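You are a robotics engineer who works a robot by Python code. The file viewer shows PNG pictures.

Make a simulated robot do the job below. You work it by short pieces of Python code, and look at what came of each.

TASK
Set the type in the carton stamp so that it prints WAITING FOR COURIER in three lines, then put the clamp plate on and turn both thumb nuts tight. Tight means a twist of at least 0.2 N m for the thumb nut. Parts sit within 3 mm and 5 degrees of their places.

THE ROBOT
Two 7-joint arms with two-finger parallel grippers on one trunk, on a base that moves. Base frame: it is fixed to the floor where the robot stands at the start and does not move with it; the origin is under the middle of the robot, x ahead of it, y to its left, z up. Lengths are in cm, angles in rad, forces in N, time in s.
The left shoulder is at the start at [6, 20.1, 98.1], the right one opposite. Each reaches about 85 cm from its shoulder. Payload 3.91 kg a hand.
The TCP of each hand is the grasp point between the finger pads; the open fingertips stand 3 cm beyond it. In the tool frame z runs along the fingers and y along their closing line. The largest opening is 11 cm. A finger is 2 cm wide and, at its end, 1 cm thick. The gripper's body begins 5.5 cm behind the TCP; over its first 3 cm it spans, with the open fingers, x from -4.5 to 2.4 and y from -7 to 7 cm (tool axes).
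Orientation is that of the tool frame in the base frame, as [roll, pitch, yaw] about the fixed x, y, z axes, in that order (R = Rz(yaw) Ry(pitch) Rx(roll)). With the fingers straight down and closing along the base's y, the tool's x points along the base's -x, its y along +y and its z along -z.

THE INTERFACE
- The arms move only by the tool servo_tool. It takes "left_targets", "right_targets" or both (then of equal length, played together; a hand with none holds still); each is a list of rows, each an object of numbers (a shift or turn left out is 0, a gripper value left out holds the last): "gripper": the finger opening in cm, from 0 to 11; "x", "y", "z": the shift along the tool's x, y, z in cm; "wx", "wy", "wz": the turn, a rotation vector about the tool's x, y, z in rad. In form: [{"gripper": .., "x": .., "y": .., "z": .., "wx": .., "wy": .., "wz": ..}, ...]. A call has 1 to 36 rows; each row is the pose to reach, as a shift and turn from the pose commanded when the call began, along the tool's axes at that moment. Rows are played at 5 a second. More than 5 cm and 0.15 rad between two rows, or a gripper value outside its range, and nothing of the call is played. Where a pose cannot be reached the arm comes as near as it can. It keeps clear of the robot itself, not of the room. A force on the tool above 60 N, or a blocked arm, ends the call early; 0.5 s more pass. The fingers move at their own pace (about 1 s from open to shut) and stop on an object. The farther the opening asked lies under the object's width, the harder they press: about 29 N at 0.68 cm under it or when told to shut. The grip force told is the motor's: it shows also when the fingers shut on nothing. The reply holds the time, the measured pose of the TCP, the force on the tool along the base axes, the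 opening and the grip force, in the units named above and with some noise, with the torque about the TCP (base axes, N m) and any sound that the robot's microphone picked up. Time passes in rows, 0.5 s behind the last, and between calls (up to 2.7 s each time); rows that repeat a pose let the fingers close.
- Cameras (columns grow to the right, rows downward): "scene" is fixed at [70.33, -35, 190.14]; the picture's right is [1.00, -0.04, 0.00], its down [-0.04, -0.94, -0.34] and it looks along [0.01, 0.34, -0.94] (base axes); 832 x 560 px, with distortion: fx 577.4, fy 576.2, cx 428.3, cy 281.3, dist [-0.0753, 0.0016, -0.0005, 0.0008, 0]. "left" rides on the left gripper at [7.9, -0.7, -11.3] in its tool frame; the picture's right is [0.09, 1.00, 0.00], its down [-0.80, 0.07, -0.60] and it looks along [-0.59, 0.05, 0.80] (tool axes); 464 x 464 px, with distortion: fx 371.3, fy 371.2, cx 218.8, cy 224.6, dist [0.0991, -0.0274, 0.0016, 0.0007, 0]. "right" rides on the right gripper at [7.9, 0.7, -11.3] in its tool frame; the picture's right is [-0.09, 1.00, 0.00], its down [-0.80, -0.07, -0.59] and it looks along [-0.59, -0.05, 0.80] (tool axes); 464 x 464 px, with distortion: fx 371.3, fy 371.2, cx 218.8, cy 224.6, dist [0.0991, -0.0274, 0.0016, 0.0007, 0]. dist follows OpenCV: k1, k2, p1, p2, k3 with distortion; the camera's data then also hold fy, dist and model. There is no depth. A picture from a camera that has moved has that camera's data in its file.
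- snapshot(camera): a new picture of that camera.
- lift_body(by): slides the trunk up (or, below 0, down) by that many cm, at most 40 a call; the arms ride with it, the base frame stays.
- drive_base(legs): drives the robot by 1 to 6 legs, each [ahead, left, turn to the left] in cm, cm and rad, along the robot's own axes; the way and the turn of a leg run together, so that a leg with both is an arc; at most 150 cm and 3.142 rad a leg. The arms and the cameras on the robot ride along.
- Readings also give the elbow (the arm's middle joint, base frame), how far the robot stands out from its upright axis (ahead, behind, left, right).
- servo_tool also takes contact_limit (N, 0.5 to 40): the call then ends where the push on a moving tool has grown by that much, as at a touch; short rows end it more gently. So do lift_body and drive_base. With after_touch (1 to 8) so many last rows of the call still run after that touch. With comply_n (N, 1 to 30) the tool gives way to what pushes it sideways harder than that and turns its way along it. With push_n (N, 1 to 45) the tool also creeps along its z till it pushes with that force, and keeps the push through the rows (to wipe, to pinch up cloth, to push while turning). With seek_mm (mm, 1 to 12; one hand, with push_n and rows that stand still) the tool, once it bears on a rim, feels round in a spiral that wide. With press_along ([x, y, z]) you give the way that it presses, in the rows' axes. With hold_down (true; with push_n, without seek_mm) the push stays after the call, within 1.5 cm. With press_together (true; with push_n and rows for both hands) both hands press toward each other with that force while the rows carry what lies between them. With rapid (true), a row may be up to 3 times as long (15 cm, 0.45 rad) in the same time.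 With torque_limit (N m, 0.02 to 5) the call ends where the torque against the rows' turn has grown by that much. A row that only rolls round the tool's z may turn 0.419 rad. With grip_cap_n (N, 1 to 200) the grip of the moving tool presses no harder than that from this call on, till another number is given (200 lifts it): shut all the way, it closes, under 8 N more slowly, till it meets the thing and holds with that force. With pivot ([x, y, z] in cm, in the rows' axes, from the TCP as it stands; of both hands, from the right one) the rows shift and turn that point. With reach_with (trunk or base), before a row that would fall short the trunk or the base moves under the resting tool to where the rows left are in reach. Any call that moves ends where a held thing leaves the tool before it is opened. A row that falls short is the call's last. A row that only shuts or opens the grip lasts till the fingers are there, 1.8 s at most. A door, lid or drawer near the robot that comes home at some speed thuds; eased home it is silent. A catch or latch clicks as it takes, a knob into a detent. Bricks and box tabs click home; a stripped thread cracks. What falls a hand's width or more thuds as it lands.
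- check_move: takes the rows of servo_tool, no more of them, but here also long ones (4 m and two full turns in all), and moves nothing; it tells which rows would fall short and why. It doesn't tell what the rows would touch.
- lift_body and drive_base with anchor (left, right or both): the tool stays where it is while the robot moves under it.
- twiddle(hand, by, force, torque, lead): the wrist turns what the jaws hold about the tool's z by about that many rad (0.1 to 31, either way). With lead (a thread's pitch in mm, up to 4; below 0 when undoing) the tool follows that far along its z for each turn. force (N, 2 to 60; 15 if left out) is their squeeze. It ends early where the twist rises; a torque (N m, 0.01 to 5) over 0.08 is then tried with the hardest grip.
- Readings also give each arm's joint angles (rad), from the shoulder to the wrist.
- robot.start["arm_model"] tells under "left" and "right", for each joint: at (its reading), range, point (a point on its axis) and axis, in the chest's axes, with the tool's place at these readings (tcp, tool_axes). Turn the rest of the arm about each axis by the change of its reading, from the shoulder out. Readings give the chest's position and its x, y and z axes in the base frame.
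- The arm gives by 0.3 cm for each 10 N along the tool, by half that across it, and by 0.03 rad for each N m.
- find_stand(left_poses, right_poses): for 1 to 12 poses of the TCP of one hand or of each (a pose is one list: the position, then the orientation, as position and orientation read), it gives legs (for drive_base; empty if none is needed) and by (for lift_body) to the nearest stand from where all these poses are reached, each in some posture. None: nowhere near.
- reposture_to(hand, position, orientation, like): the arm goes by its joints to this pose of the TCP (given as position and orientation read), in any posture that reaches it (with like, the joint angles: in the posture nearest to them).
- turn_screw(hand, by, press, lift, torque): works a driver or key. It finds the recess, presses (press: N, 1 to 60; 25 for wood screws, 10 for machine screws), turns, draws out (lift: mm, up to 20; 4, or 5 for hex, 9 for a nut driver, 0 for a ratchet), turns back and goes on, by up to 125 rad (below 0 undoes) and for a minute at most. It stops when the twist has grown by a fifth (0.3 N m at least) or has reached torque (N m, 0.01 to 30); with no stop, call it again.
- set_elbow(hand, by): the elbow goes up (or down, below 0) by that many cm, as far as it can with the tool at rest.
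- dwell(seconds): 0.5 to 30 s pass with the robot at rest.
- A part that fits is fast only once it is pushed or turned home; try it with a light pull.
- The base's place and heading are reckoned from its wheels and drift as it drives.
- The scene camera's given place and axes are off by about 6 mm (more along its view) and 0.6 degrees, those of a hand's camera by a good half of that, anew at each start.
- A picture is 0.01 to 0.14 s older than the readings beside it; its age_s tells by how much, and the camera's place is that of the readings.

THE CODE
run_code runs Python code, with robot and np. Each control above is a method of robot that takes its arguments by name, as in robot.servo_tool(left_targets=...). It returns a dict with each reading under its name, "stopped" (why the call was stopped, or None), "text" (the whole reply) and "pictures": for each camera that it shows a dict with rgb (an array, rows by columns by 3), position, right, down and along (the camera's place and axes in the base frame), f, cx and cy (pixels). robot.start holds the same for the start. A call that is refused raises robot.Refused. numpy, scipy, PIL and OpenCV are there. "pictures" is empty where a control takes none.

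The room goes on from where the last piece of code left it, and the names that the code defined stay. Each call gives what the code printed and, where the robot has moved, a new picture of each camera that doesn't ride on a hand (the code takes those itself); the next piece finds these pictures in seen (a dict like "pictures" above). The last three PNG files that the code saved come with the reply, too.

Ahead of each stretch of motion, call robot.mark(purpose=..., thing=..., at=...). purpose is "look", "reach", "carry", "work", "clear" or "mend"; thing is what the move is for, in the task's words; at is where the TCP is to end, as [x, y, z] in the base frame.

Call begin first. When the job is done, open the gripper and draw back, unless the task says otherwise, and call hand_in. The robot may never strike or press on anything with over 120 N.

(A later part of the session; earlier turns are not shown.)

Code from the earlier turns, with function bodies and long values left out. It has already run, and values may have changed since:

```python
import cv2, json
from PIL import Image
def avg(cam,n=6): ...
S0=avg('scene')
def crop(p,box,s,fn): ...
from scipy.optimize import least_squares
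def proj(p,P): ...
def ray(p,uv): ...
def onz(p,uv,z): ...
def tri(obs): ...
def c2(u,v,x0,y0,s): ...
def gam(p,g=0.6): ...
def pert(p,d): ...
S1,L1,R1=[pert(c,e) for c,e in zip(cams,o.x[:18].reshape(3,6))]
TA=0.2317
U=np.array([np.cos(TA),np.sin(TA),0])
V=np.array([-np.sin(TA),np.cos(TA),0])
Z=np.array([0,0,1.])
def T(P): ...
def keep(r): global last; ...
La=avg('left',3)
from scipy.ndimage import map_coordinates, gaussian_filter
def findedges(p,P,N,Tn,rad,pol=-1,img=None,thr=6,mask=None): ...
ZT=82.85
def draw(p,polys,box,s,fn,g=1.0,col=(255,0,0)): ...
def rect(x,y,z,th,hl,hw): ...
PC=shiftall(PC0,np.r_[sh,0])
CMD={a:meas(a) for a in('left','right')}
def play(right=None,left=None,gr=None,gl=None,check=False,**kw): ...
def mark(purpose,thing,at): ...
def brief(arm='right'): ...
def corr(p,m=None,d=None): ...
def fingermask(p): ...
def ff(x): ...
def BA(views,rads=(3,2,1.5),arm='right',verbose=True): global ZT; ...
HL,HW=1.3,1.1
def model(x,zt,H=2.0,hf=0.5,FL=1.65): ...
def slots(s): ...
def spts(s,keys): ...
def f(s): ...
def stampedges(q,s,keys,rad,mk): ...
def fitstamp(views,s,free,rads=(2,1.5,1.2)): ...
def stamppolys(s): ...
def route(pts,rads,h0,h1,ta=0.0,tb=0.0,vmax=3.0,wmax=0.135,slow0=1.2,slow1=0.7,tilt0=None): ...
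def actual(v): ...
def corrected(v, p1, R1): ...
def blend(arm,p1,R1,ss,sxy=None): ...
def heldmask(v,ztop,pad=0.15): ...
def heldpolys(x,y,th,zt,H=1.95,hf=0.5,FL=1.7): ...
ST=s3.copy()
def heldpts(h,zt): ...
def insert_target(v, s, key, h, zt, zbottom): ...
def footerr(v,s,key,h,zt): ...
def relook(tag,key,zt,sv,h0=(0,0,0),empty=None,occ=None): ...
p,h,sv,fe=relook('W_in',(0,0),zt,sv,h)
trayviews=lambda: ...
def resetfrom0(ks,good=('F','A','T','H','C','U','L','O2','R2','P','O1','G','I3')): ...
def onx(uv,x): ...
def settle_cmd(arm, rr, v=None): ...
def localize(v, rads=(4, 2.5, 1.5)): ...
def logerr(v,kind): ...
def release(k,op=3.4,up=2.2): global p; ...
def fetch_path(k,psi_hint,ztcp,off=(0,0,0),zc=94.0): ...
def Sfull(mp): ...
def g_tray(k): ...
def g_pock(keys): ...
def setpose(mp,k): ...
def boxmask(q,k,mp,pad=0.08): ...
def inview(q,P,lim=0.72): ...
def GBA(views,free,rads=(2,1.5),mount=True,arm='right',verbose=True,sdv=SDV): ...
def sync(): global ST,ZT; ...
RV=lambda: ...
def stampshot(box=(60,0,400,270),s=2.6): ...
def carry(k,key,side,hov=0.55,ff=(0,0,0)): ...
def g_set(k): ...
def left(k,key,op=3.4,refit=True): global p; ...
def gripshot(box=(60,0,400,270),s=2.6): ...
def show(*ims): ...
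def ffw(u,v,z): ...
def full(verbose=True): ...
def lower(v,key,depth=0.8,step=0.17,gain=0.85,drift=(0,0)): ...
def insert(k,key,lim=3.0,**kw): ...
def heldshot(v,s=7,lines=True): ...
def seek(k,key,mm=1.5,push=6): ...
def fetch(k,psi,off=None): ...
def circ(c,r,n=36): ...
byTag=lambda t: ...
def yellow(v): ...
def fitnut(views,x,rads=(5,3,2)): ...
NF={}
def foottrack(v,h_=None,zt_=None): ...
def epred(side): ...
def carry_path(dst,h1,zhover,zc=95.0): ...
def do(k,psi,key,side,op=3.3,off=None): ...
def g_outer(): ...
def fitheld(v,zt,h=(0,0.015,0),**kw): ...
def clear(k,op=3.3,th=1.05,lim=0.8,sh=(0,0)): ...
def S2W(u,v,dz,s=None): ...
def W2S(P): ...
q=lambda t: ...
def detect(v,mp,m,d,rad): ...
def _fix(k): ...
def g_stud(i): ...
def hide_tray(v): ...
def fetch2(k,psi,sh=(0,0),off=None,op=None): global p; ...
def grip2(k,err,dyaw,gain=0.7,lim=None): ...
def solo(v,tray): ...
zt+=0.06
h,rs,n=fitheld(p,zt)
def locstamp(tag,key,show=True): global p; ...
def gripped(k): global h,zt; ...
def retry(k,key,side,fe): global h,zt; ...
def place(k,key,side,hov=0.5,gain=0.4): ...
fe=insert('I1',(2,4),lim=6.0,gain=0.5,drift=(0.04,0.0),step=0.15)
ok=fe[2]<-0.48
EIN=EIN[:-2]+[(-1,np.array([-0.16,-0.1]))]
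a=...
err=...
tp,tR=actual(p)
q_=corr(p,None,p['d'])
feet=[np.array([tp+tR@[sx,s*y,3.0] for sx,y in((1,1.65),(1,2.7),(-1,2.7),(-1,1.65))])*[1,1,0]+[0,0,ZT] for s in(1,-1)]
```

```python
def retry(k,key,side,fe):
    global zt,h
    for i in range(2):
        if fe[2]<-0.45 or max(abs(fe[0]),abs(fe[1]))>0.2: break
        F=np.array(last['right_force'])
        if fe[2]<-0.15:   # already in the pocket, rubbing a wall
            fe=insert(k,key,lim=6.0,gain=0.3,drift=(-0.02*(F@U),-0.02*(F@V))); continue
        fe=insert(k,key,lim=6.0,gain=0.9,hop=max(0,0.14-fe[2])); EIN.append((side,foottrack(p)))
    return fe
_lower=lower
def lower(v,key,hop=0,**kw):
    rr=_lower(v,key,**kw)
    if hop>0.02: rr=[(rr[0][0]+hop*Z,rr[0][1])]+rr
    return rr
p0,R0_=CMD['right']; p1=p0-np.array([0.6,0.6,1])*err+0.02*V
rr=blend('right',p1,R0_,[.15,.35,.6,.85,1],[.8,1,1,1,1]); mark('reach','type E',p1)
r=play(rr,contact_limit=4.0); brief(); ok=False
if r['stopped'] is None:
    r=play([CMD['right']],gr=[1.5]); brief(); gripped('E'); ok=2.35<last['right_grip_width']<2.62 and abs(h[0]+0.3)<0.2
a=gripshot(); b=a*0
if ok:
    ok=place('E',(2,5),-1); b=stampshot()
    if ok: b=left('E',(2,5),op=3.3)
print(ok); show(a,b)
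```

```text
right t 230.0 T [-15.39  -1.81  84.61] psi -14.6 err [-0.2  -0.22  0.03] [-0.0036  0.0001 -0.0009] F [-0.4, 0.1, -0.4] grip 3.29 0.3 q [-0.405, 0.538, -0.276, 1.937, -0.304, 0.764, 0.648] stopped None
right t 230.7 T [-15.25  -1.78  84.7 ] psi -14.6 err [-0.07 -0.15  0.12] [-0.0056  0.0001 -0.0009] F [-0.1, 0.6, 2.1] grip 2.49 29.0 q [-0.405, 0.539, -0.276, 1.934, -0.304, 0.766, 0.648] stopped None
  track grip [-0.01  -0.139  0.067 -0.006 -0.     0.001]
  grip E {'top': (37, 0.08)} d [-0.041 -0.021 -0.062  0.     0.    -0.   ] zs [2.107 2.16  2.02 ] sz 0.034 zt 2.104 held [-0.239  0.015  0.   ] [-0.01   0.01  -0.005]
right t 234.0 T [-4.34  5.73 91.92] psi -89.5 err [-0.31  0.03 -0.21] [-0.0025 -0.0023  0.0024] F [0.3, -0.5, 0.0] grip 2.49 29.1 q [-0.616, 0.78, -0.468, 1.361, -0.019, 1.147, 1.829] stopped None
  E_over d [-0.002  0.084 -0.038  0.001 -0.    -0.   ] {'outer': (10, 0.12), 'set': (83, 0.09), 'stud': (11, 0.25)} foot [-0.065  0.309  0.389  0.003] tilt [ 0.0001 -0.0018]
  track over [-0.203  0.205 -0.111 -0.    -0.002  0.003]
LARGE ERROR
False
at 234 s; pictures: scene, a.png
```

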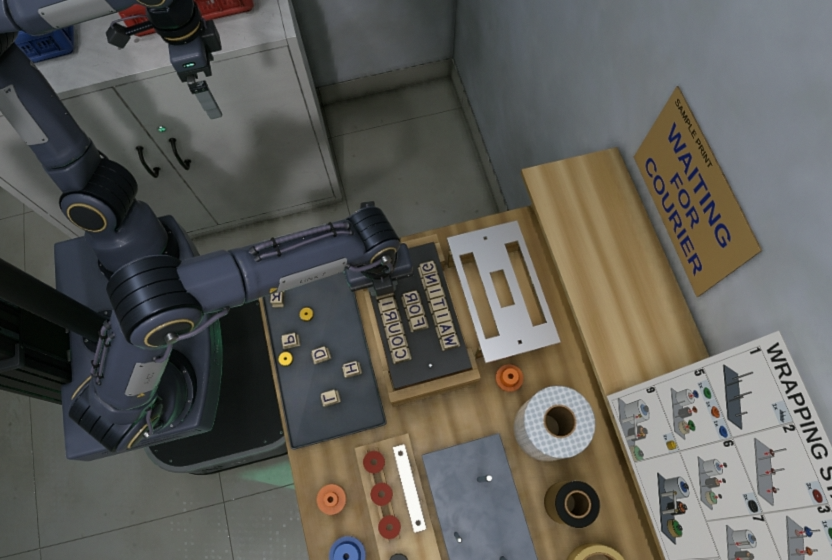

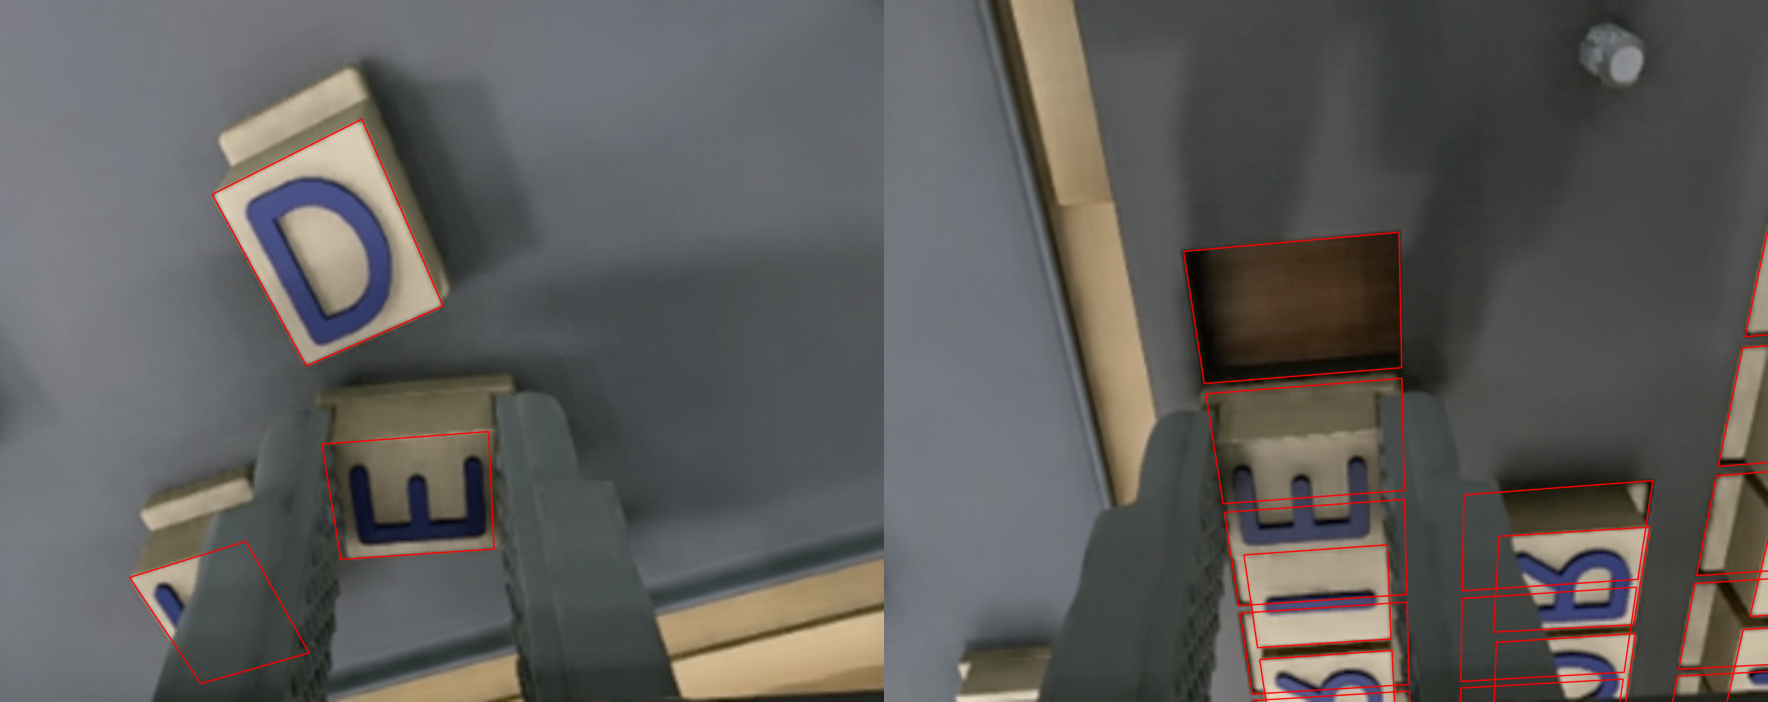

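```python
p0,R0_=CMD['right']; p1=p0-0.15*V+0.02*U-0.14*Z
mark('carry','type E',p1); play(blend('right',p1,R0_,[.4,.8,1],[.6,1,1])); fe=locstamp('E_over',(2,5)); logerr(p,'over')
ok=False
if max(abs(fe[0]),abs(fe[1]))<0.2:
    fe=insert('E',(2,5),lim=5.0,gain=0.85); EIN.append((-1,foottrack(p))); fe=retry('E',(2,5),-1,fe); ok=fe[2]<-0.45
b=stampshot()
if ok: b=left('E',(2,5),op=3.3)
print(ok); show(b)
```

```text
E_over d [0.064 0.059 0.043 0.001 0.    0.   ] {'pock': (3, 0.39), 'outer': (10, 0.11), 'set': (83, 0.12), 'stud': (11, 0.4)} foot [-0.09  -0.009  0.293  0.004] tilt [-0.0013 -0.0026]
  track over [-0.249  0.043 -0.068 -0.002 -0.002  0.004]
   stopped in row 7 (righ [0.6, 0.7, -0.3] [-0.01, -0.04, 0.0] shift [0.076 0.008]
  E_in d [ 0.026  0.003  0.099 -0.     0.     0.001] {'pock': (4, 0.33), 'outer': (9, 0.22), 'set': (79, 0.13), 'stud': (11, 0.21)} foot [ 0.059 -0.076  0.035  0.004] tilt [ 0.0003 -0.0021]
  track in [-0.176 -0.039  0.012 -0.    -0.002  0.004]
   stopped in row 7 (righ [0.2, -0.2, -0.6] [0.0, -0.04, -0.01] shift [-0.053  0.069]
  E_in d [-0.04  -0.05   0.083  0.     0.001 -0.001] {'pock': (4, 0.4), 'outer': (5, 0.16), 'set': (70, 0.13), 'stud': (11, 0.25)} foot [-0.039  0.009 -0.587  0.004] tilt [-0.0001 -0.0026]
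  track in [-0.222 -0.021  0.004 -0.001 -0.002  0.004]
  left E {'pock': (9, 0.1), 'outer': (22, 0.07), 'set': (177, 0.11), 'stud': (10, 0.12)} in pocket [-0.037  0.001  0.003]
True
at 241 s; pictures: scene, a.png
```

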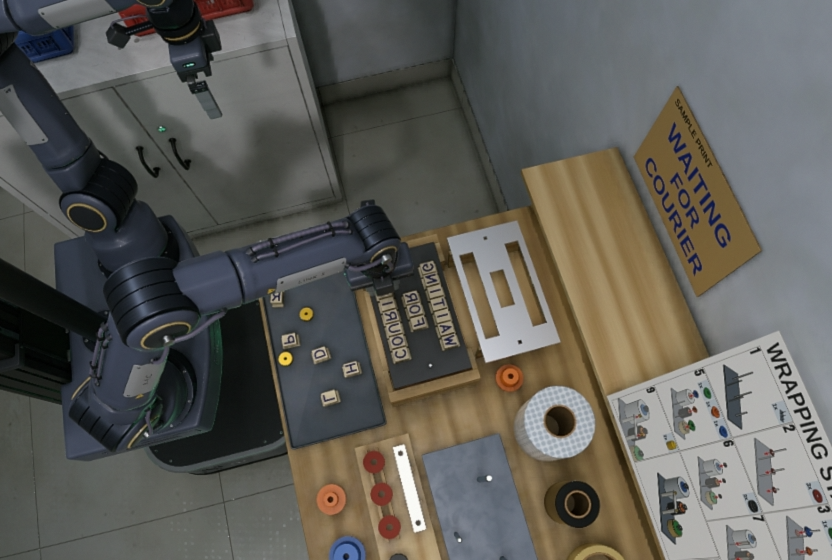

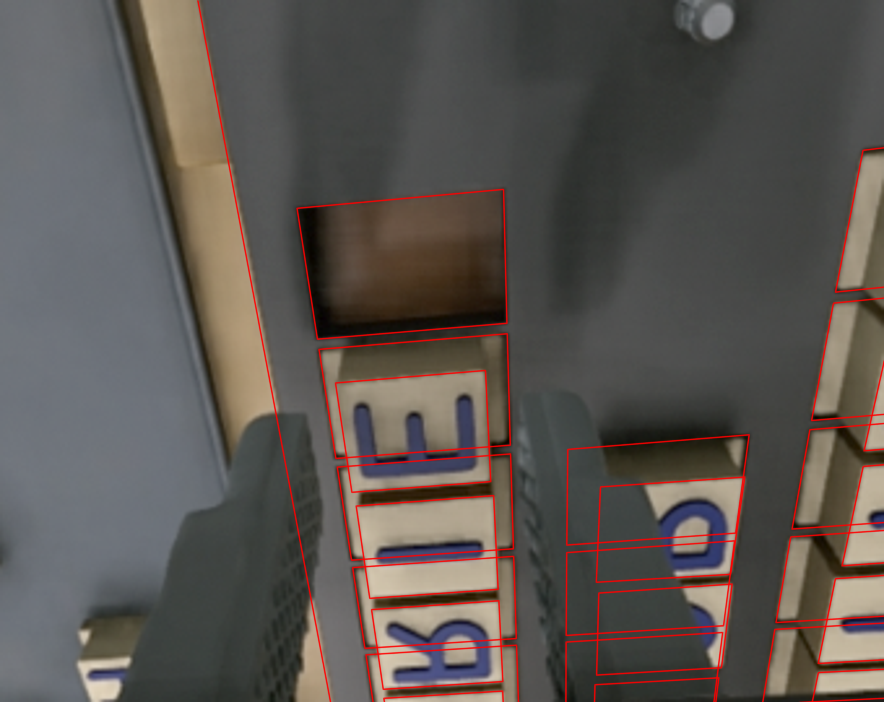

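```python
full(False)
EIN=EIN+[(-1,np.array([-0.2,-0.03]))]*2
ok=fetch('R3',-13.5,off=ffw(-0.15,-0.1,-0.08)); a=gripshot(); b=a*0
if ok:
    ok=place('R3',(2,6),-1,hov=0.55,gain=0.35); b=stampshot()
    if ok: b=left('R3',(2,6),op=3.3)
print(ok); show(a,b)
```

```text
right t 244.6 T [-25.25  11.9   84.46] psi -13.5 err [-0.31 -0.28 -0.23] [-0.0016 -0.003  -0.0006] F [-0.4, -0.3, 0.4] grip 2.5 28.9 q [-0.791, 0.592, -0.178, 2.096, -0.291, 0.691, 1.114] stopped None
  track grip [-0.126 -0.236 -0.296 -0.001  0.001  0.002]
  grip R3 {'top': (24, 0.08)} d [-0.001  0.041 -0.005  0.     0.     0.   ] zs [1.834 1.902 2.11 ] sz 0.05 zt 1.909 held [-0.032  0.015  0.   ] [-0.005  0.005 -0.024]
right t 248.1 T [-4.15  7.73 92.11] psi -89.6 err [-0.11 -0.14  0.11] [ 0.0023 -0.0011  0.0004] F [0.5, 0.3, -0.9] grip 2.5 29.1 q [-0.637, 0.806, -0.459, 1.332, -0.009, 1.157, 1.861] stopped None
  R3_over d [ 0.02  -0.015 -0.044  0.    -0.    -0.   ] {'outer': (5, 0.07), 'set': (65, 0.11), 'stud': (11, 0.1)} foot [ 0.08  -0.061  0.581  0.001] tilt [ 0.0036 -0.0005]
  track over [-0.105 -0.124  0.031  0.003 -0.001  0.001]
   stopped in row 9 (righ [-0.2, 0.7, -0.3] [0.03, -0.04, 0.01] shift [-0.028  0.021]
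  R3_in d [ 0.005  0.042 -0.003  0.     0.     0.001] {'set': (47, 0.12), 'stud': (11, 0.17)} foot [-0.024  0.022 -0.611  0.001] tilt [ 0.0042 -0.0021]
  track in [-0.187 -0.064 -0.002  0.004 -0.003  0.001]
  foottrack [-0.175 -0.049] pred [-0.18 -0.05]
  left R3 {'outer': (16, 0.04), 'set': (140, 0.11), 'stud': (11, 0.1)} in pocket [-0.033  0.03   0.002]
True
at 252 s; pictures: scene, a.png
```

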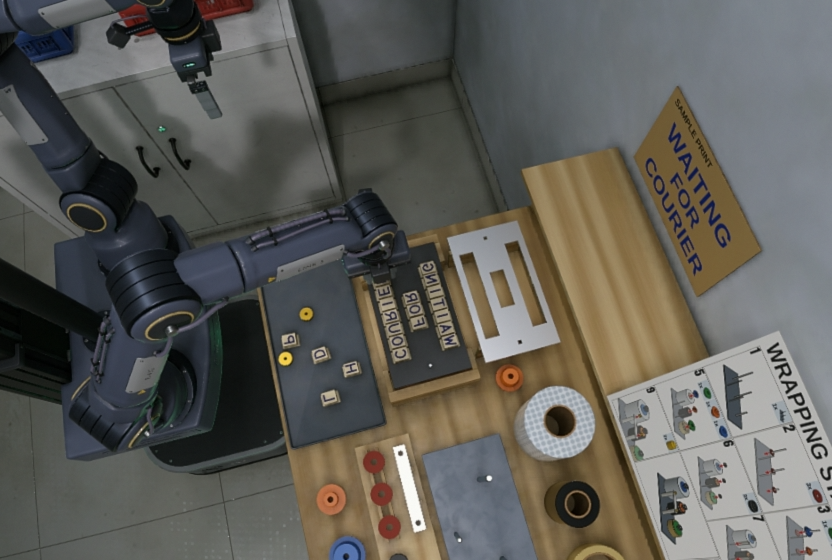

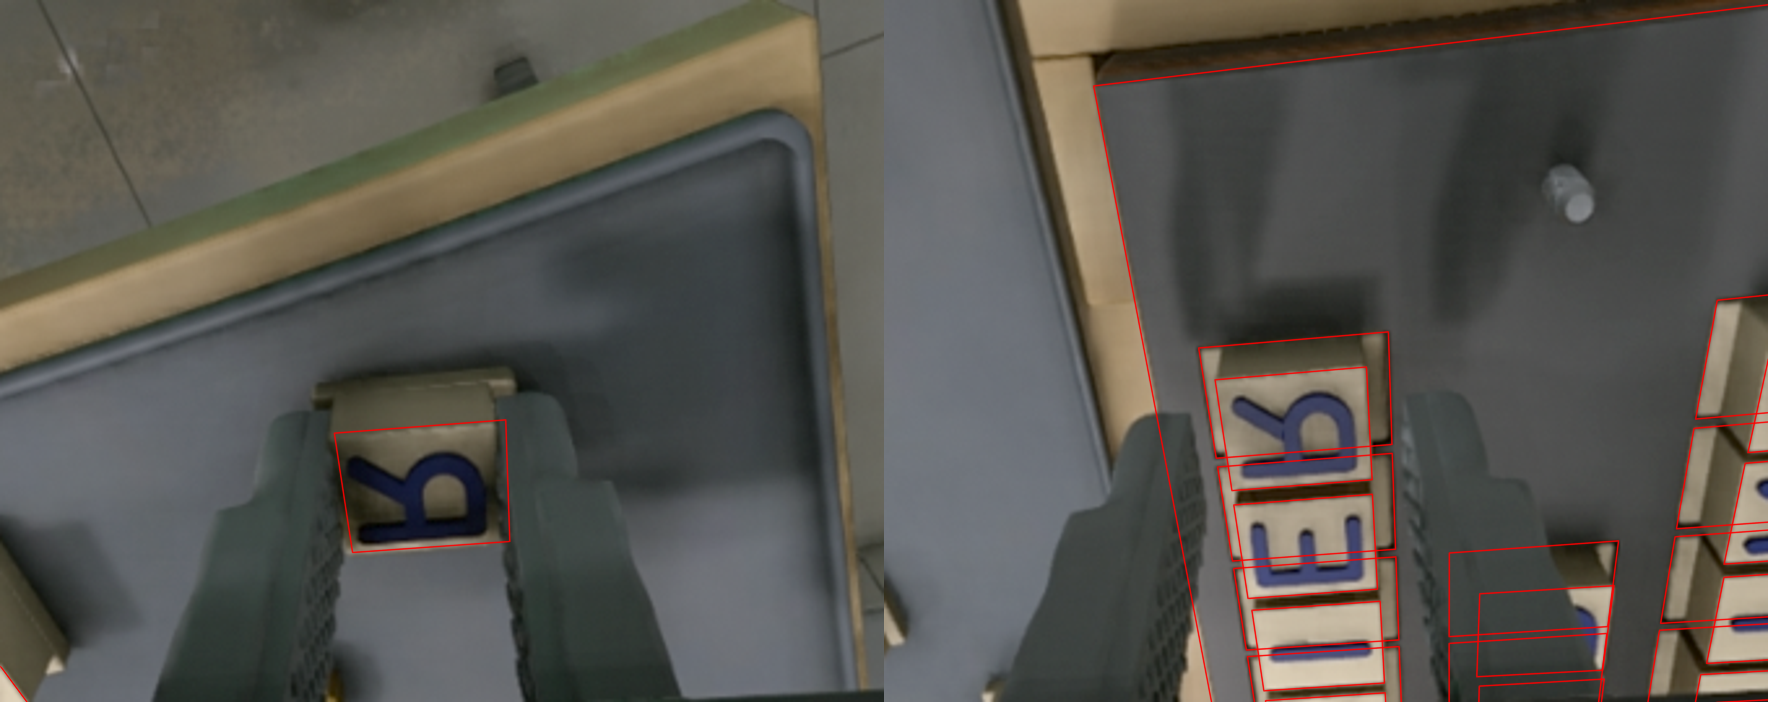

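```python
full(False)
cv_=lambda t:corr(byTag(t),None,byTag(t)['d'])
# re-register the scene camera on the stamp and tray, as they are in the present frame
Sn=avg('scene',4)
pts3=[S2W(-7.3,12.9,0),S2W(7.3,12.9,0),S2W(-7.3,-12.9,0),S2W(7.3,-12.9,0),S2W(0,10.81,1.45),S2W(0,-10.81,1.45),NF['n1'][:3],NF['n2'][:3]]
pts2=[c2(102,186,345,230,6),c2(536,73,345,230,6),c2(295,950,345,230,6),c2(762,830,345,230,6),c2(331,165,345,230,6),c2(511,811,345,230,6),c2(177,592,250,240,5),c2(281,369,250,240,5)]
o=least_squares(lambda d:np.r_[(proj(pert(S1,d),np.array(pts3))-np.array(pts2)).ravel()/0.3,d/np.array([.6,.6,.4,.002,.002,.01])],np.zeros(6)); S2=pert(S1,o.x); print(o.x,o.fun.round(1))
sc={'nl':(537,90),'fl':(884,5),'nr':(728,714),'fr':(1102,608),'hl':(727,91),'hr':(900,610),'w2nl':(597,179),'w2fl':(663,160),'w2nr':(727,594),'w2fr':(799,576),'w1nl':(749,264),'w1fl':(816,246),'w1nr':(806,439),'w1fr':(875,422),'w0nl':(824,121),'w0fl':(888,102),'w0nr':(965,532),'w0fr':(1035,514)}
X,e=tri([(cv_('W_over'),c2(988,707,0,0,3)),(S2,c2(*sc['nr'],340,220,5))]); print(W2S(X),e)
X,e=tri([(cv_('W_over'),c2(1089,496,0,0,3)),(S2,c2(*sc['w2nr'],340,220,5))]); print(W2S(X),e)
X,e=tri([(cv_('A_over'),c2(158,292,0,0,3)),(cv_('W_over'),c2(1089,496,0,0,3)),(cv_('I3_over'),c2(56,43,0,0,2.6))]); print(W2S(X),e)
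zp=X[2]
for k,uv in sc.items(): print(k,W2S(onz(S2,c2(*uv,340,220,5),zp))[0].round(2))
ims=[np.array(Image.fromarray(gam(byTag(t),0.7)).crop((0,0,464,290)).resize((928,580),Image.BICUBIC)) for t in('W_left','N_left','A_left','G_left')]
Image.fromarray(np.vstack([np.hstack(ims[:2]),np.hstack(ims[2:])])).save('a.png')
```

```text
[ 0.5599 -0.0438  1.1587  0.002  -0.0012  0.0103] [-1.7 -3.1 -0.2 -0.4 -0.7  1.7  0.2 -1.6  0.8  0.9  0.3  1.7  0.1  0.2  1.4  0.4  0.9 -0.1  2.9  1.  -0.6  1. ]
[[  9.8825 -12.7574   0.572 ]] [array([-0.5,  0. ]), array([ 0.1, -0.1])]
[[11.0814 -8.5163  0.7488]] [array([ 0.6, -0.1]), array([-0.1,  0.1])]
[[11.1274 -8.6652  0.4734]] [array([-0.8, -0.2]), array([-0.6, -0.1]), array([0. , 0.4])]
nl [ 9.95 12.86  0.47]
fl [24.22 12.84  0.47]
nr [  9.87 -12.74   0.47]
fr [ 24.33 -12.61   0.47]
hl [17.11 10.89  0.47]
hr [ 17.11 -10.7    0.47]
w2nl [11.15  8.63  0.47]
w2fl [13.85  8.73  0.47]
w2nr [11.15 -8.45  0.47]
w2fr [13.91 -8.5   0.47]
w1nl [15.78  3.74  0.47]
w1fl [18.48  3.78  0.47]
w1nr [15.76 -3.52  0.47]
w1fr [18.47 -3.56  0.47]
w0nl [20.38  8.68  0.47]
w0fl [23.05  8.8   0.47]
w0nr [20.37 -8.51  0.47]
w0fr [23.12 -8.55  0.47]
at 252 s; pictures: a.png
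```

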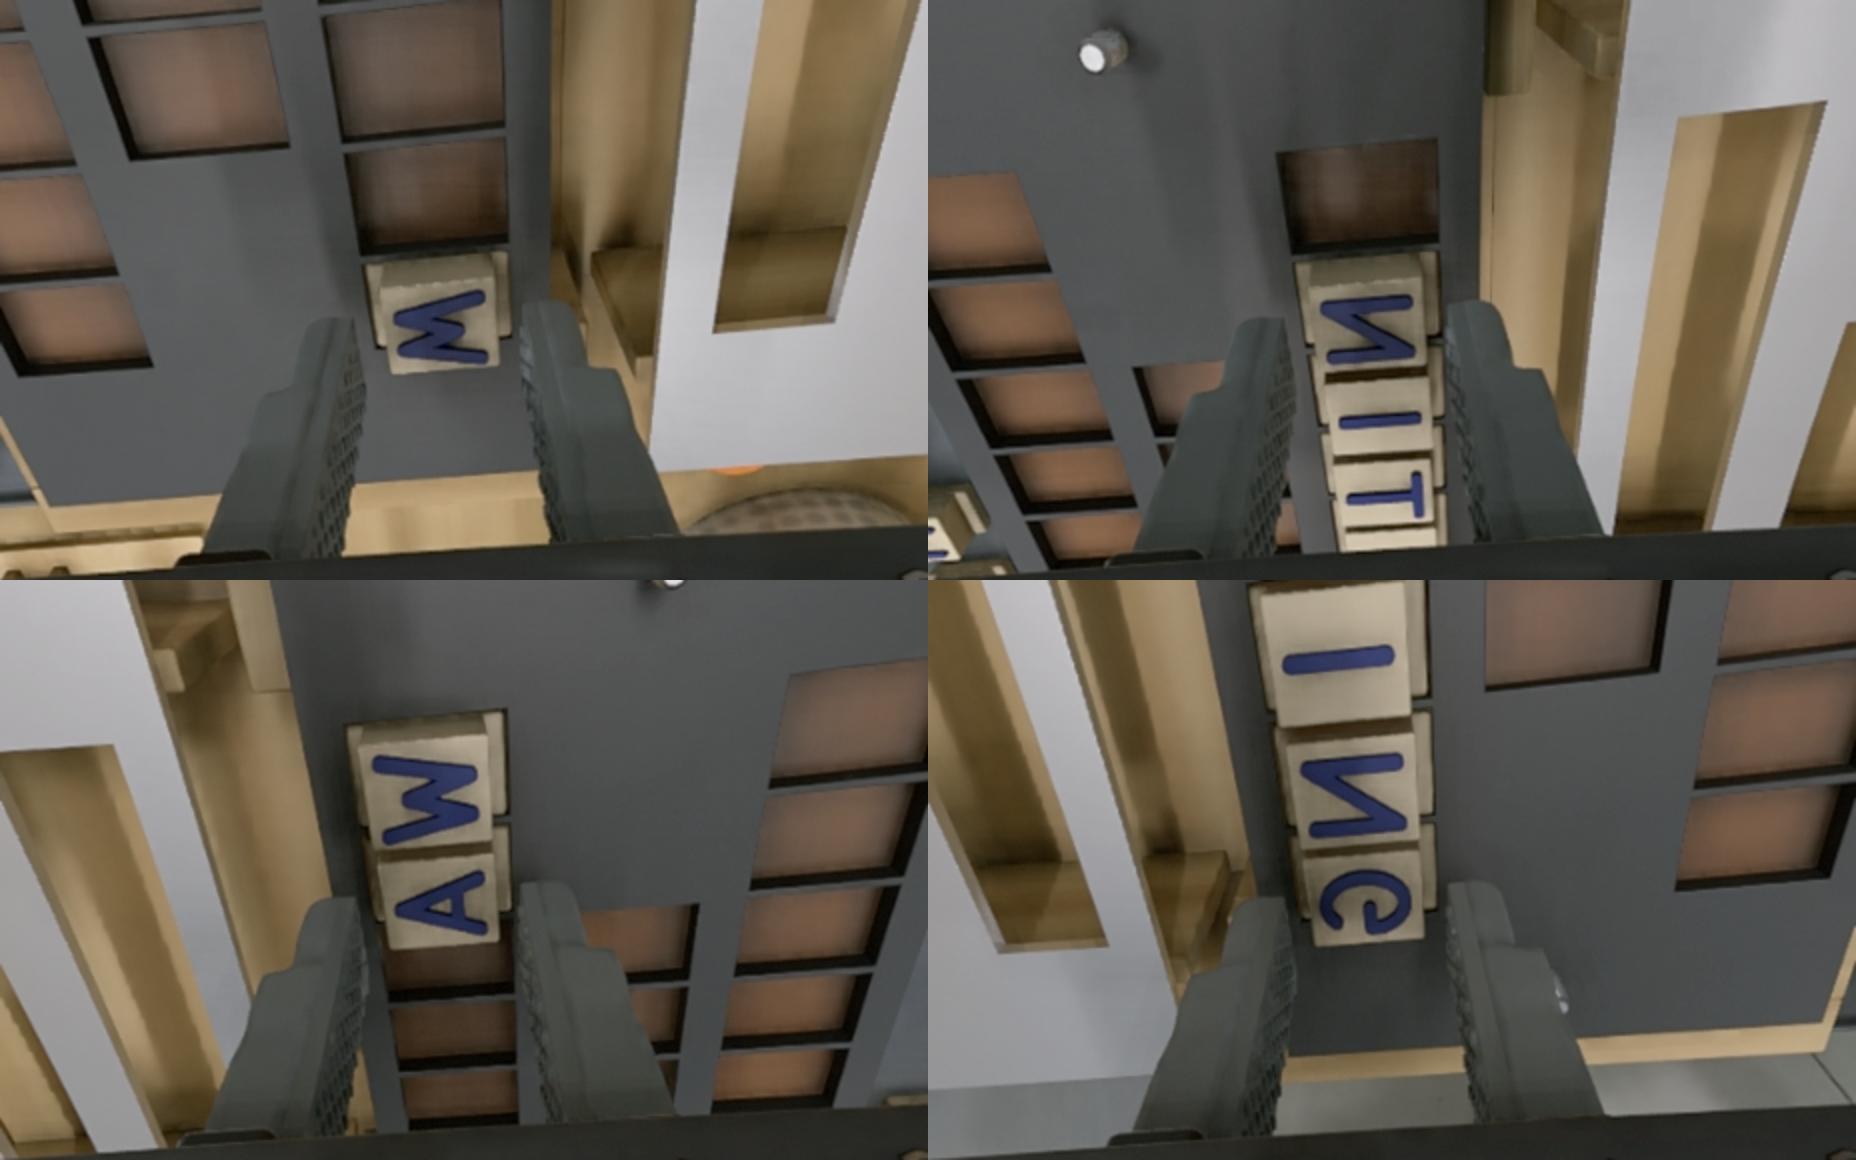

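```python
def blue(v):
    if 'bl' not in v: rgb=v['rgb'].astype(float); v['bl']=rgb[...,2]*1.0-0.25*rgb[...,0]
    return v['bl']
def platepts(x,D):
    # x: centre x,y, top z, yaw ; D: a,b,wa,wb,wb2,hole half
    e=np.array([np.cos(x[3]),np.sin(x[3])]); f_=np.array([-e[1],e[0]]); A=[]
    def seg(c,ha,hb,na,nb,sgn):
        c3=np.r_[c,x[2]]; E=np.r_[e,0]; F=np.r_[f_,0]
        for s in(1,-1):
            t=np.linspace(-1,1,nb)[:,None]*(hb-min(0.25,hb*.5)); A.append((c3+s*ha*E+t*F,np.tile(sgn*s*E,(nb,1)),np.tile(F,(nb,1))))
            t=np.linspace(-1,1,na)[:,None]*(ha-min(0.25,ha*.5)); A.append((c3+s*hb*F+t*E,np.tile(sgn*s*F,(na,1)),np.tile(E,(na,1))))
    seg(x[:2],D[0],D[1],30,50,1)
    for r,wb,n in((1,D[3],36),(0,D[4],16),(-1,D[3],36)): seg(x[:2]+r*4.6*e,D[2],wb,7,n,-1)
    for s in(1,-1): seg(x[:2]+s*10.81*f_,D[5],D[5],3,3,-1)
    return [np.vstack(a) for a in zip(*A)]
def plateedges(v,q,x,D,rad,mk):
    P,N,Tn=platepts(x,D); e,n,ok,w=findedges(q,P,N,Tn,rad,img=blue(v),thr=10,mask=mk); ok&=inview(q,P)
    a=proj(q,P-0.15*N); rgb=v['rgb'].astype(float); ok&=map_coordinates(rgb[...,2]-rgb[...,0],[a[:,1],a[:,0]],order=1)>-8
    return e,n,ok
def fitplate(views,x,D,free,rads=(4,2.5,1.5)):
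    y=np.r_[x,D]; free=list(free); y0=y.copy()
    for rad in rads:
        M=[]
        for v in views:
            q=corr(v,None,v.get('d')); M.append((q,)+plateedges(v,q,y[:4],y[4:],rad,fingermask(v)|v.get('occ',False)))
        def f(z):
            t=y.copy(); t[free]=z; P=platepts(t[:4],t[4:])[0]
            return np.concatenate([((proj(q,P[ok])-e[ok])*n[ok]).sum(1) for q,e,n,ok in M]+[(z-y0[free])*0.5])
        o=least_squares(f,y[free],loss='cauchy',f_scale=0.4); y[free]=o.x
    return y[:4],y[4:],len(o.fun),np.median(np.abs(o.fun))
PL=np.r_[S2W(17.1,0.05,0.45),ST[3]]; PD=np.array([7.2,12.8,1.38,8.65,3.68,0.36])
vs=[v for v in RV() if v['tag'].split('_')[0] in('W','A','I3','T','I2','N','G') and v.get('set') is not None or v['tag'] in('W_over','W_over2','W_in')]
PL,PD,n,e=fitplate(vs,PL,PD,[0,1,2,3,4,5,6,7,8]); print(W2S(PL[:3]),PL[3]-ST[3],PD,n,e)
def platepolys(x,D,dz=0):
    e=np.array([np.cos(x[3]),np.sin(x[3])]); f_=np.array([-e[1],e[0]]); z=x[2]+dz
    return [rect(x[0],x[1],z,x[3],D[0],D[1])]+[rect(*(x[:2]+r*4.6*e),z,x[3],D[2],w) for r,w in((1,D[3]),(0,D[4]),(-1,D[3]))]+[rect(*(x[:2]+s*10.81*f_),z,x[3],D[5],D[5]) for s in(1,-1)]
def dense(P,n=30): return np.vstack([P[i]+(P[(i+1)%len(P)]-P[i])*t for i in range(len(P)) for t in np.linspace(0,1,n,endpoint=False)])
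def drawpts(q,P,box,s,g=0.7,col=(255,0,0),im=None):
    if im is None: im=draw(q,[],box,s,None,g)
    P=P[inview(q,P,0.8)]
    for a in (proj(q,P)-box[:2]+.5)*s-.5: cv2.circle(im,tuple((a*16).round().astype(int)),14,col,-1,cv2.LINE_AA,4)
    return im
ims=[]
for t,box in(('W_left',(310,90,464,250)),('G_left',(0,90,154,250))):
    q_=cv_(t); im=drawpts(q_,np.vstack([dense(P,60) for P in platepolys(PL,PD)]),box,5.5); ims.append(drawpts(q_,np.vstack([dense(P,60) for P in platepolys(PL,PD,-0.4)]),box,5.5,col=(0,0,255),im=im))
show(*ims)
Image.fromarray(draw(dict(S2,rgb=Sn['rgb']),platepolys(PL,PD),(430,200,620,470),4,None,0.8)).save('b.png')
```

```text
[[17.1219 -0.0378  0.5146]] -0.002472239217791411 [ 7.2117 12.7875  1.3963  8.6424  3.7082  0.36  ] 1578 0.13061522108847165
at 252 s; pictures: a.png, b.png
```

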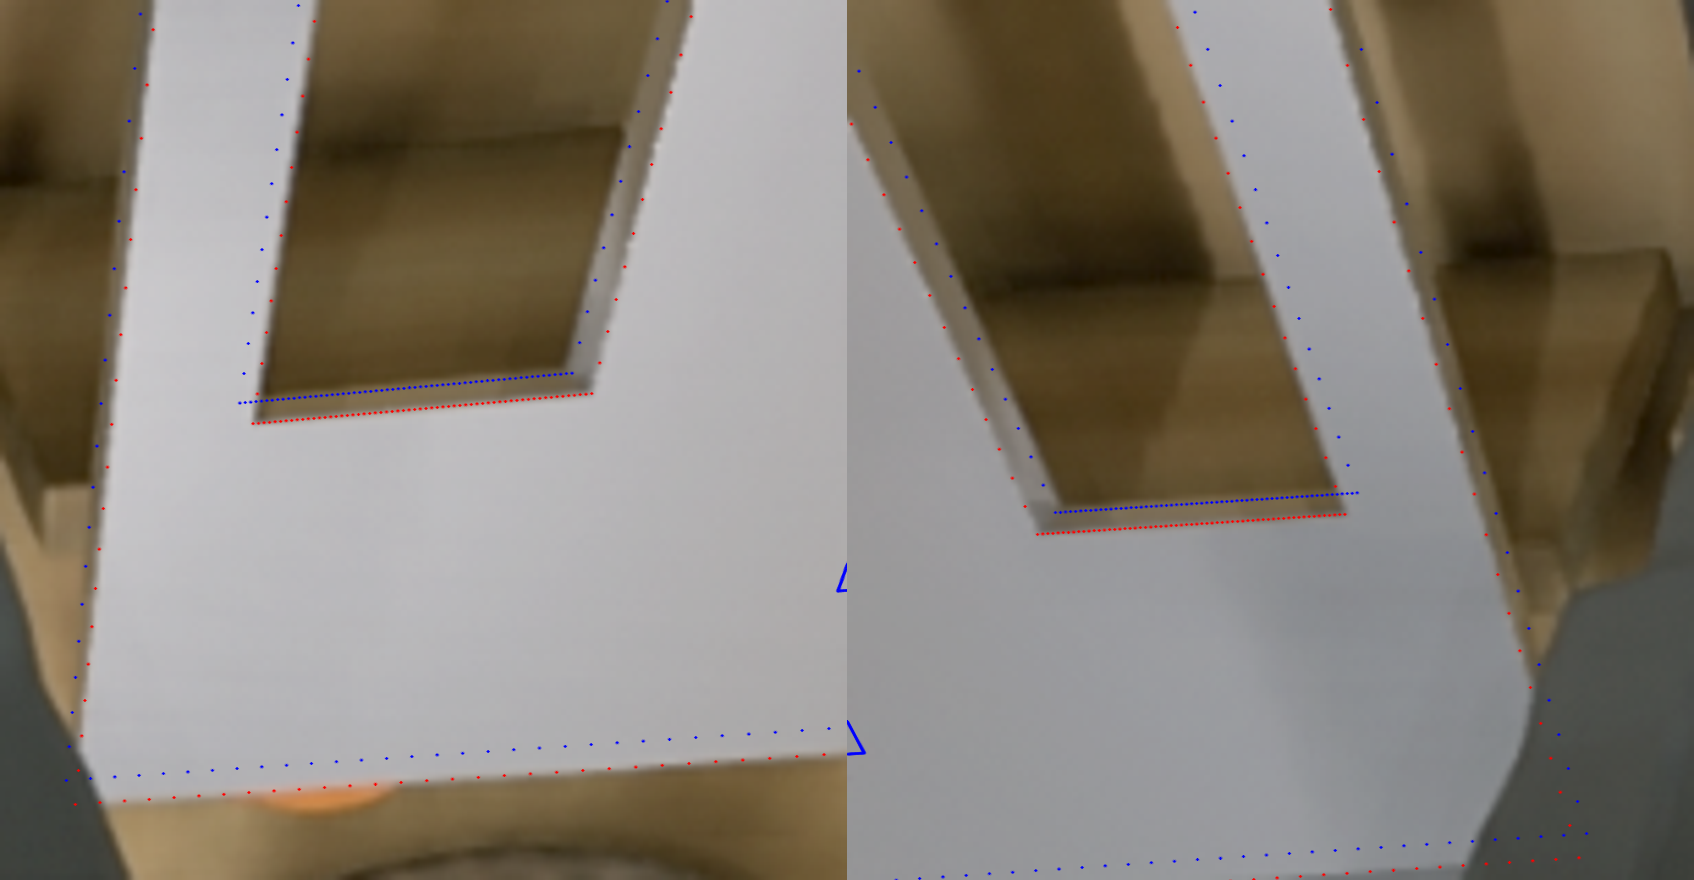

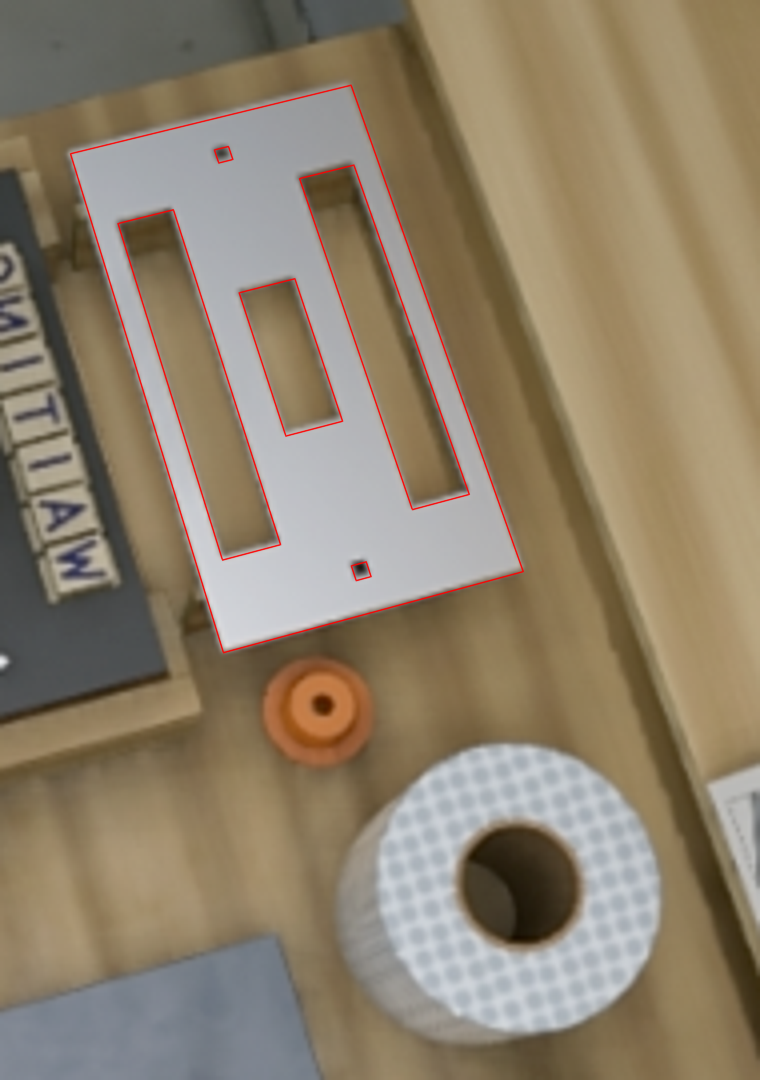

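```python
a=crop(gam(S0,0.6),(20,190,230,460),3.5,'a.png'); b=crop(gam(Sn,0.6),(40,200,290,470),3.5,'a.png'); show(a,b)
crop(gam(Sn,0.8),(480,130,720,480),3.5,'b.png')
# shelf: its left end lies in the table's left face
def onplane(p,uv,n,P0):
    v=ray(p,uv)[0]; return p['position']+v*((P0-p['position'])@n)/(v@n)
print('table back left',W2S(onz(S2,[(530,208),(256,274)],80.35)))
for v0 in(18.3,19.0): print('shelf',W2S(onplane(S2,(523,170),V,S2W(0,v0,0))),W2S(onplane(S2,(615,149),V,S2W(0,v0,0))))
```

```text
table back left [[ 30.2479  18.1598  -7.155 ]
 [-29.0592  18.4896  -7.155 ]]
shelf [[25.6908 18.1128 10.6175]] [[44.0626 17.979  10.723 ]]
shelf [[26.1455 18.8095  9.2916]] [[44.7794 18.6738  9.3986]]
at 252 s; pictures: a.png, b.png
```

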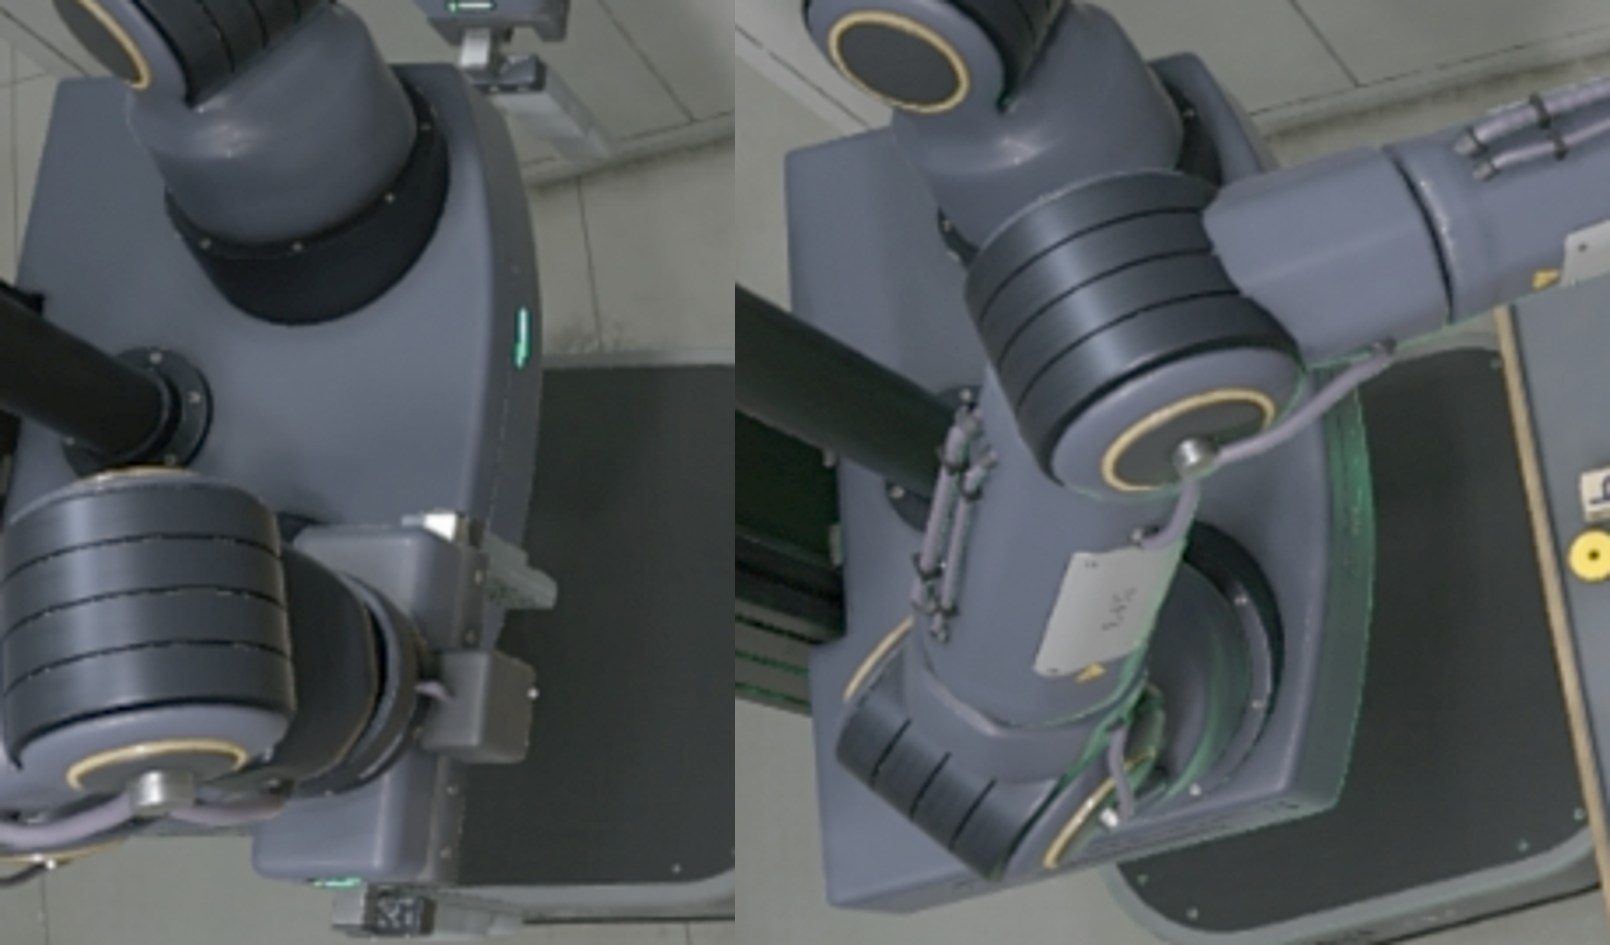

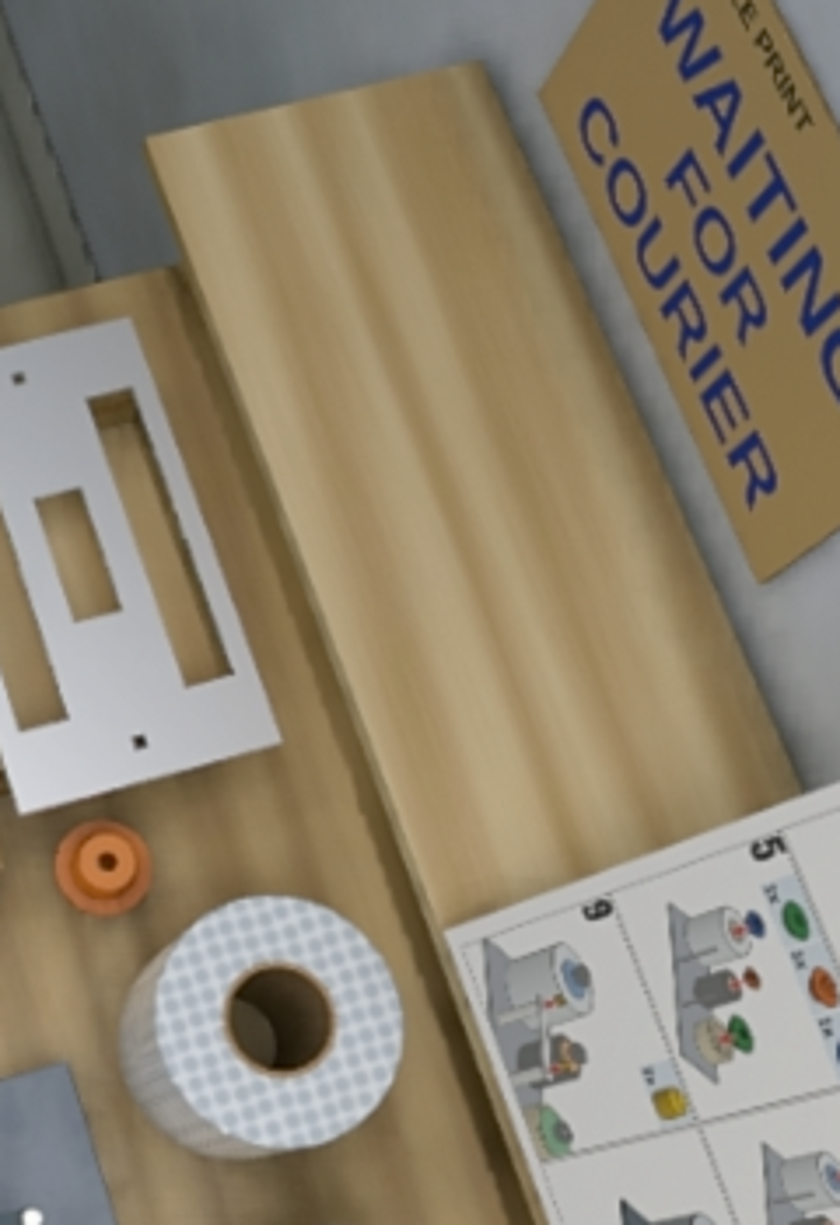

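```python
rb=np.array(last['robot x, y, heading']); 
def inrob(P): d=np.atleast_2d(P)[:,:2]-rb[:2]; c,s=np.cos(rb[2]),np.sin(rb[2]); return np.c_[d@[c,s],d@[-s,c]]
cc={'Lr':(53,157),'Lf':(460,55),'Rr':(95,897),'Rf':(553,788),'front top':(598,540),'Rf bottom':(600,805),'front bottom':(640,540)}
for z in(72,76,80,83,86): print(z,{k:inrob(onz(S2,c2(*uv,40,200,3.5),z))[0].round(1).tolist() for k,uv in cc.items()})
crop(gam(Sn,0.6),(400,20,560,240),5,'a.png')
print(W2S(np.r_[rb[:2],0]))
```

```text
72 {'Lr': [-18.3, 28.1], 'Lf': [9.6, 28.2], 'Rr': [-18.1, -20.7], 'Rf': [9.6, -21.0], 'front top': [14.4, -6.9], 'Rf bottom': [12.2, -22.6], 'front bottom': [16.9, -7.5]}
76 {'Lr': [-15.9, 25.6], 'Lf': [11.0, 25.8], 'Rr': [-15.8, -21.5], 'Rf': [11.1, -21.7], 'front top': [15.6, -8.1], 'Rf bottom': [13.5, -23.3], 'front bottom': [18.0, -8.7]}
80 {'Lr': [-13.6, 23.2], 'Lf': [12.4, 23.3], 'Rr': [-13.4, -22.3], 'Rf': [12.5, -22.5], 'front top': [16.9, -9.4], 'Rf bottom': [14.9, -24.0], 'front bottom': [19.2, -10.0]}
83 {'Lr': [-11.8, 21.4], 'Lf': [13.5, 21.5], 'Rr': [-11.7, -22.9], 'Rf': [13.5, -23.1], 'front top': [17.8, -10.3], 'Rf bottom': [15.9, -24.6], 'front bottom': [20.1, -10.9]}
86 {'Lr': [-10.0, 19.6], 'Lf': [14.6, 19.7], 'Rr': [-9.9, -23.5], 'Rf': [14.6, -23.7], 'front top': [18.7, -11.3], 'Rf bottom': [16.9, -25.1], 'front bottom': [21.0, -11.8]}
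[[-57.5734  13.7568 -87.505 ]]
at 252 s; pictures: a.png
```

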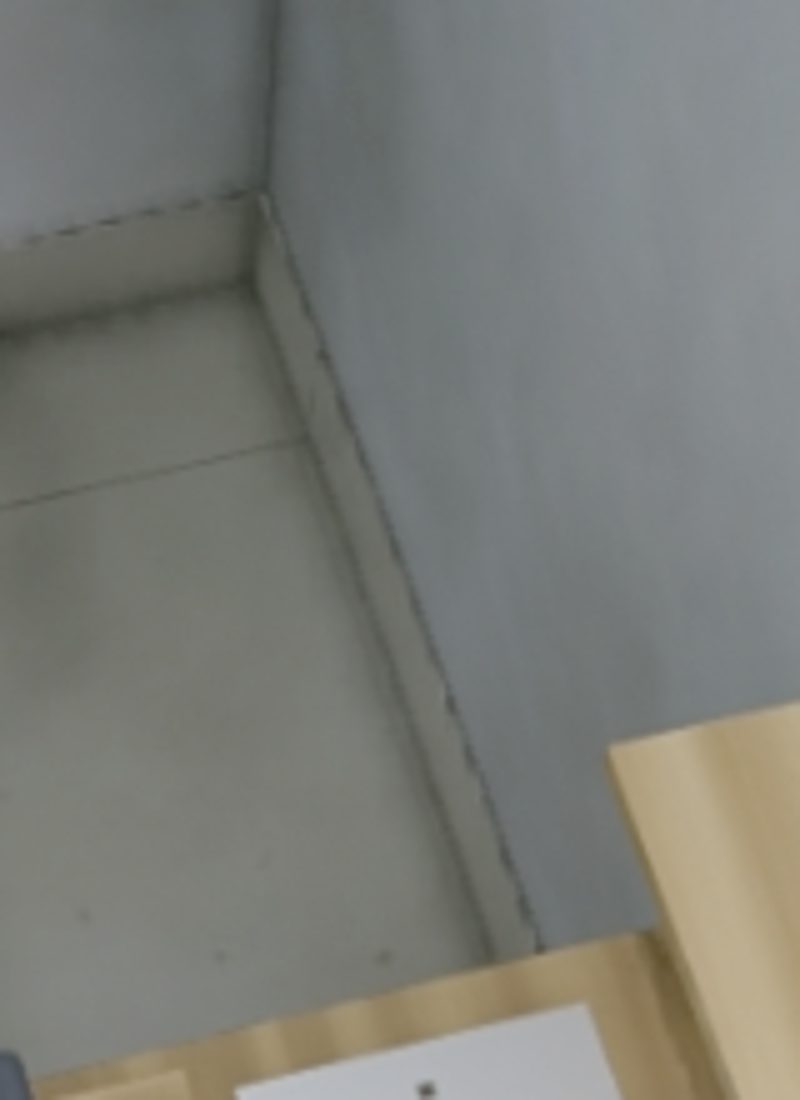

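```python
w=W2S(onz(S2,[c2(255,285,400,20,5),c2(492,957,400,20,5)],0)); print('skirting foot',w)
for uw in(w[1,0],w[1,0]+1.5):
    P=onplane(S2,c2(485,62,480,130,3.5),np.array([np.cos(ST[3]),np.sin(ST[3]),0]),S2W(uw,0,0)); print('shelf back corner',W2S(P),'front',W2S(onz(S2,[c2(146,138,480,130,3.5),c2(445,930,480,130,3.5)],P[2])))
print('wall in left cam',W2S(onz(corr(La),[c2(400,340,0,0,2),c2(900,392,0,0,2)],0)))
ims=[np.array(Image.fromarray(gam(byTag(t),0.7)).crop((0,0,464,290)).resize((696,435),Image.BICUBIC)) for t in('T_left','I2_left','W_left','I3_left')]
Image.fromarray(np.vstack([np.hstack(ims[:2]),np.hstack(ims[2:])])).save('a.png')
```

```text
skirting foot [[ 44.8599 119.0228 -87.505 ]
 [ 44.8267  55.5152 -87.505 ]]
shelf back corner [[44.8267 18.1901 10.6771]] front [[ 25.4385  18.3472  10.6771]
 [ 25.6671 -24.9318  10.6771]]
shelf back corner [[46.3267 19.6284  7.9458]] front [[ 26.3683  19.7902   7.9458]
 [ 26.6037 -24.7615   7.9458]]
wall in left cam [[ 40.201   18.245  -87.505 ]
 [ 44.4073 117.4679 -87.505 ]]
at 252 s; pictures: a.png
```

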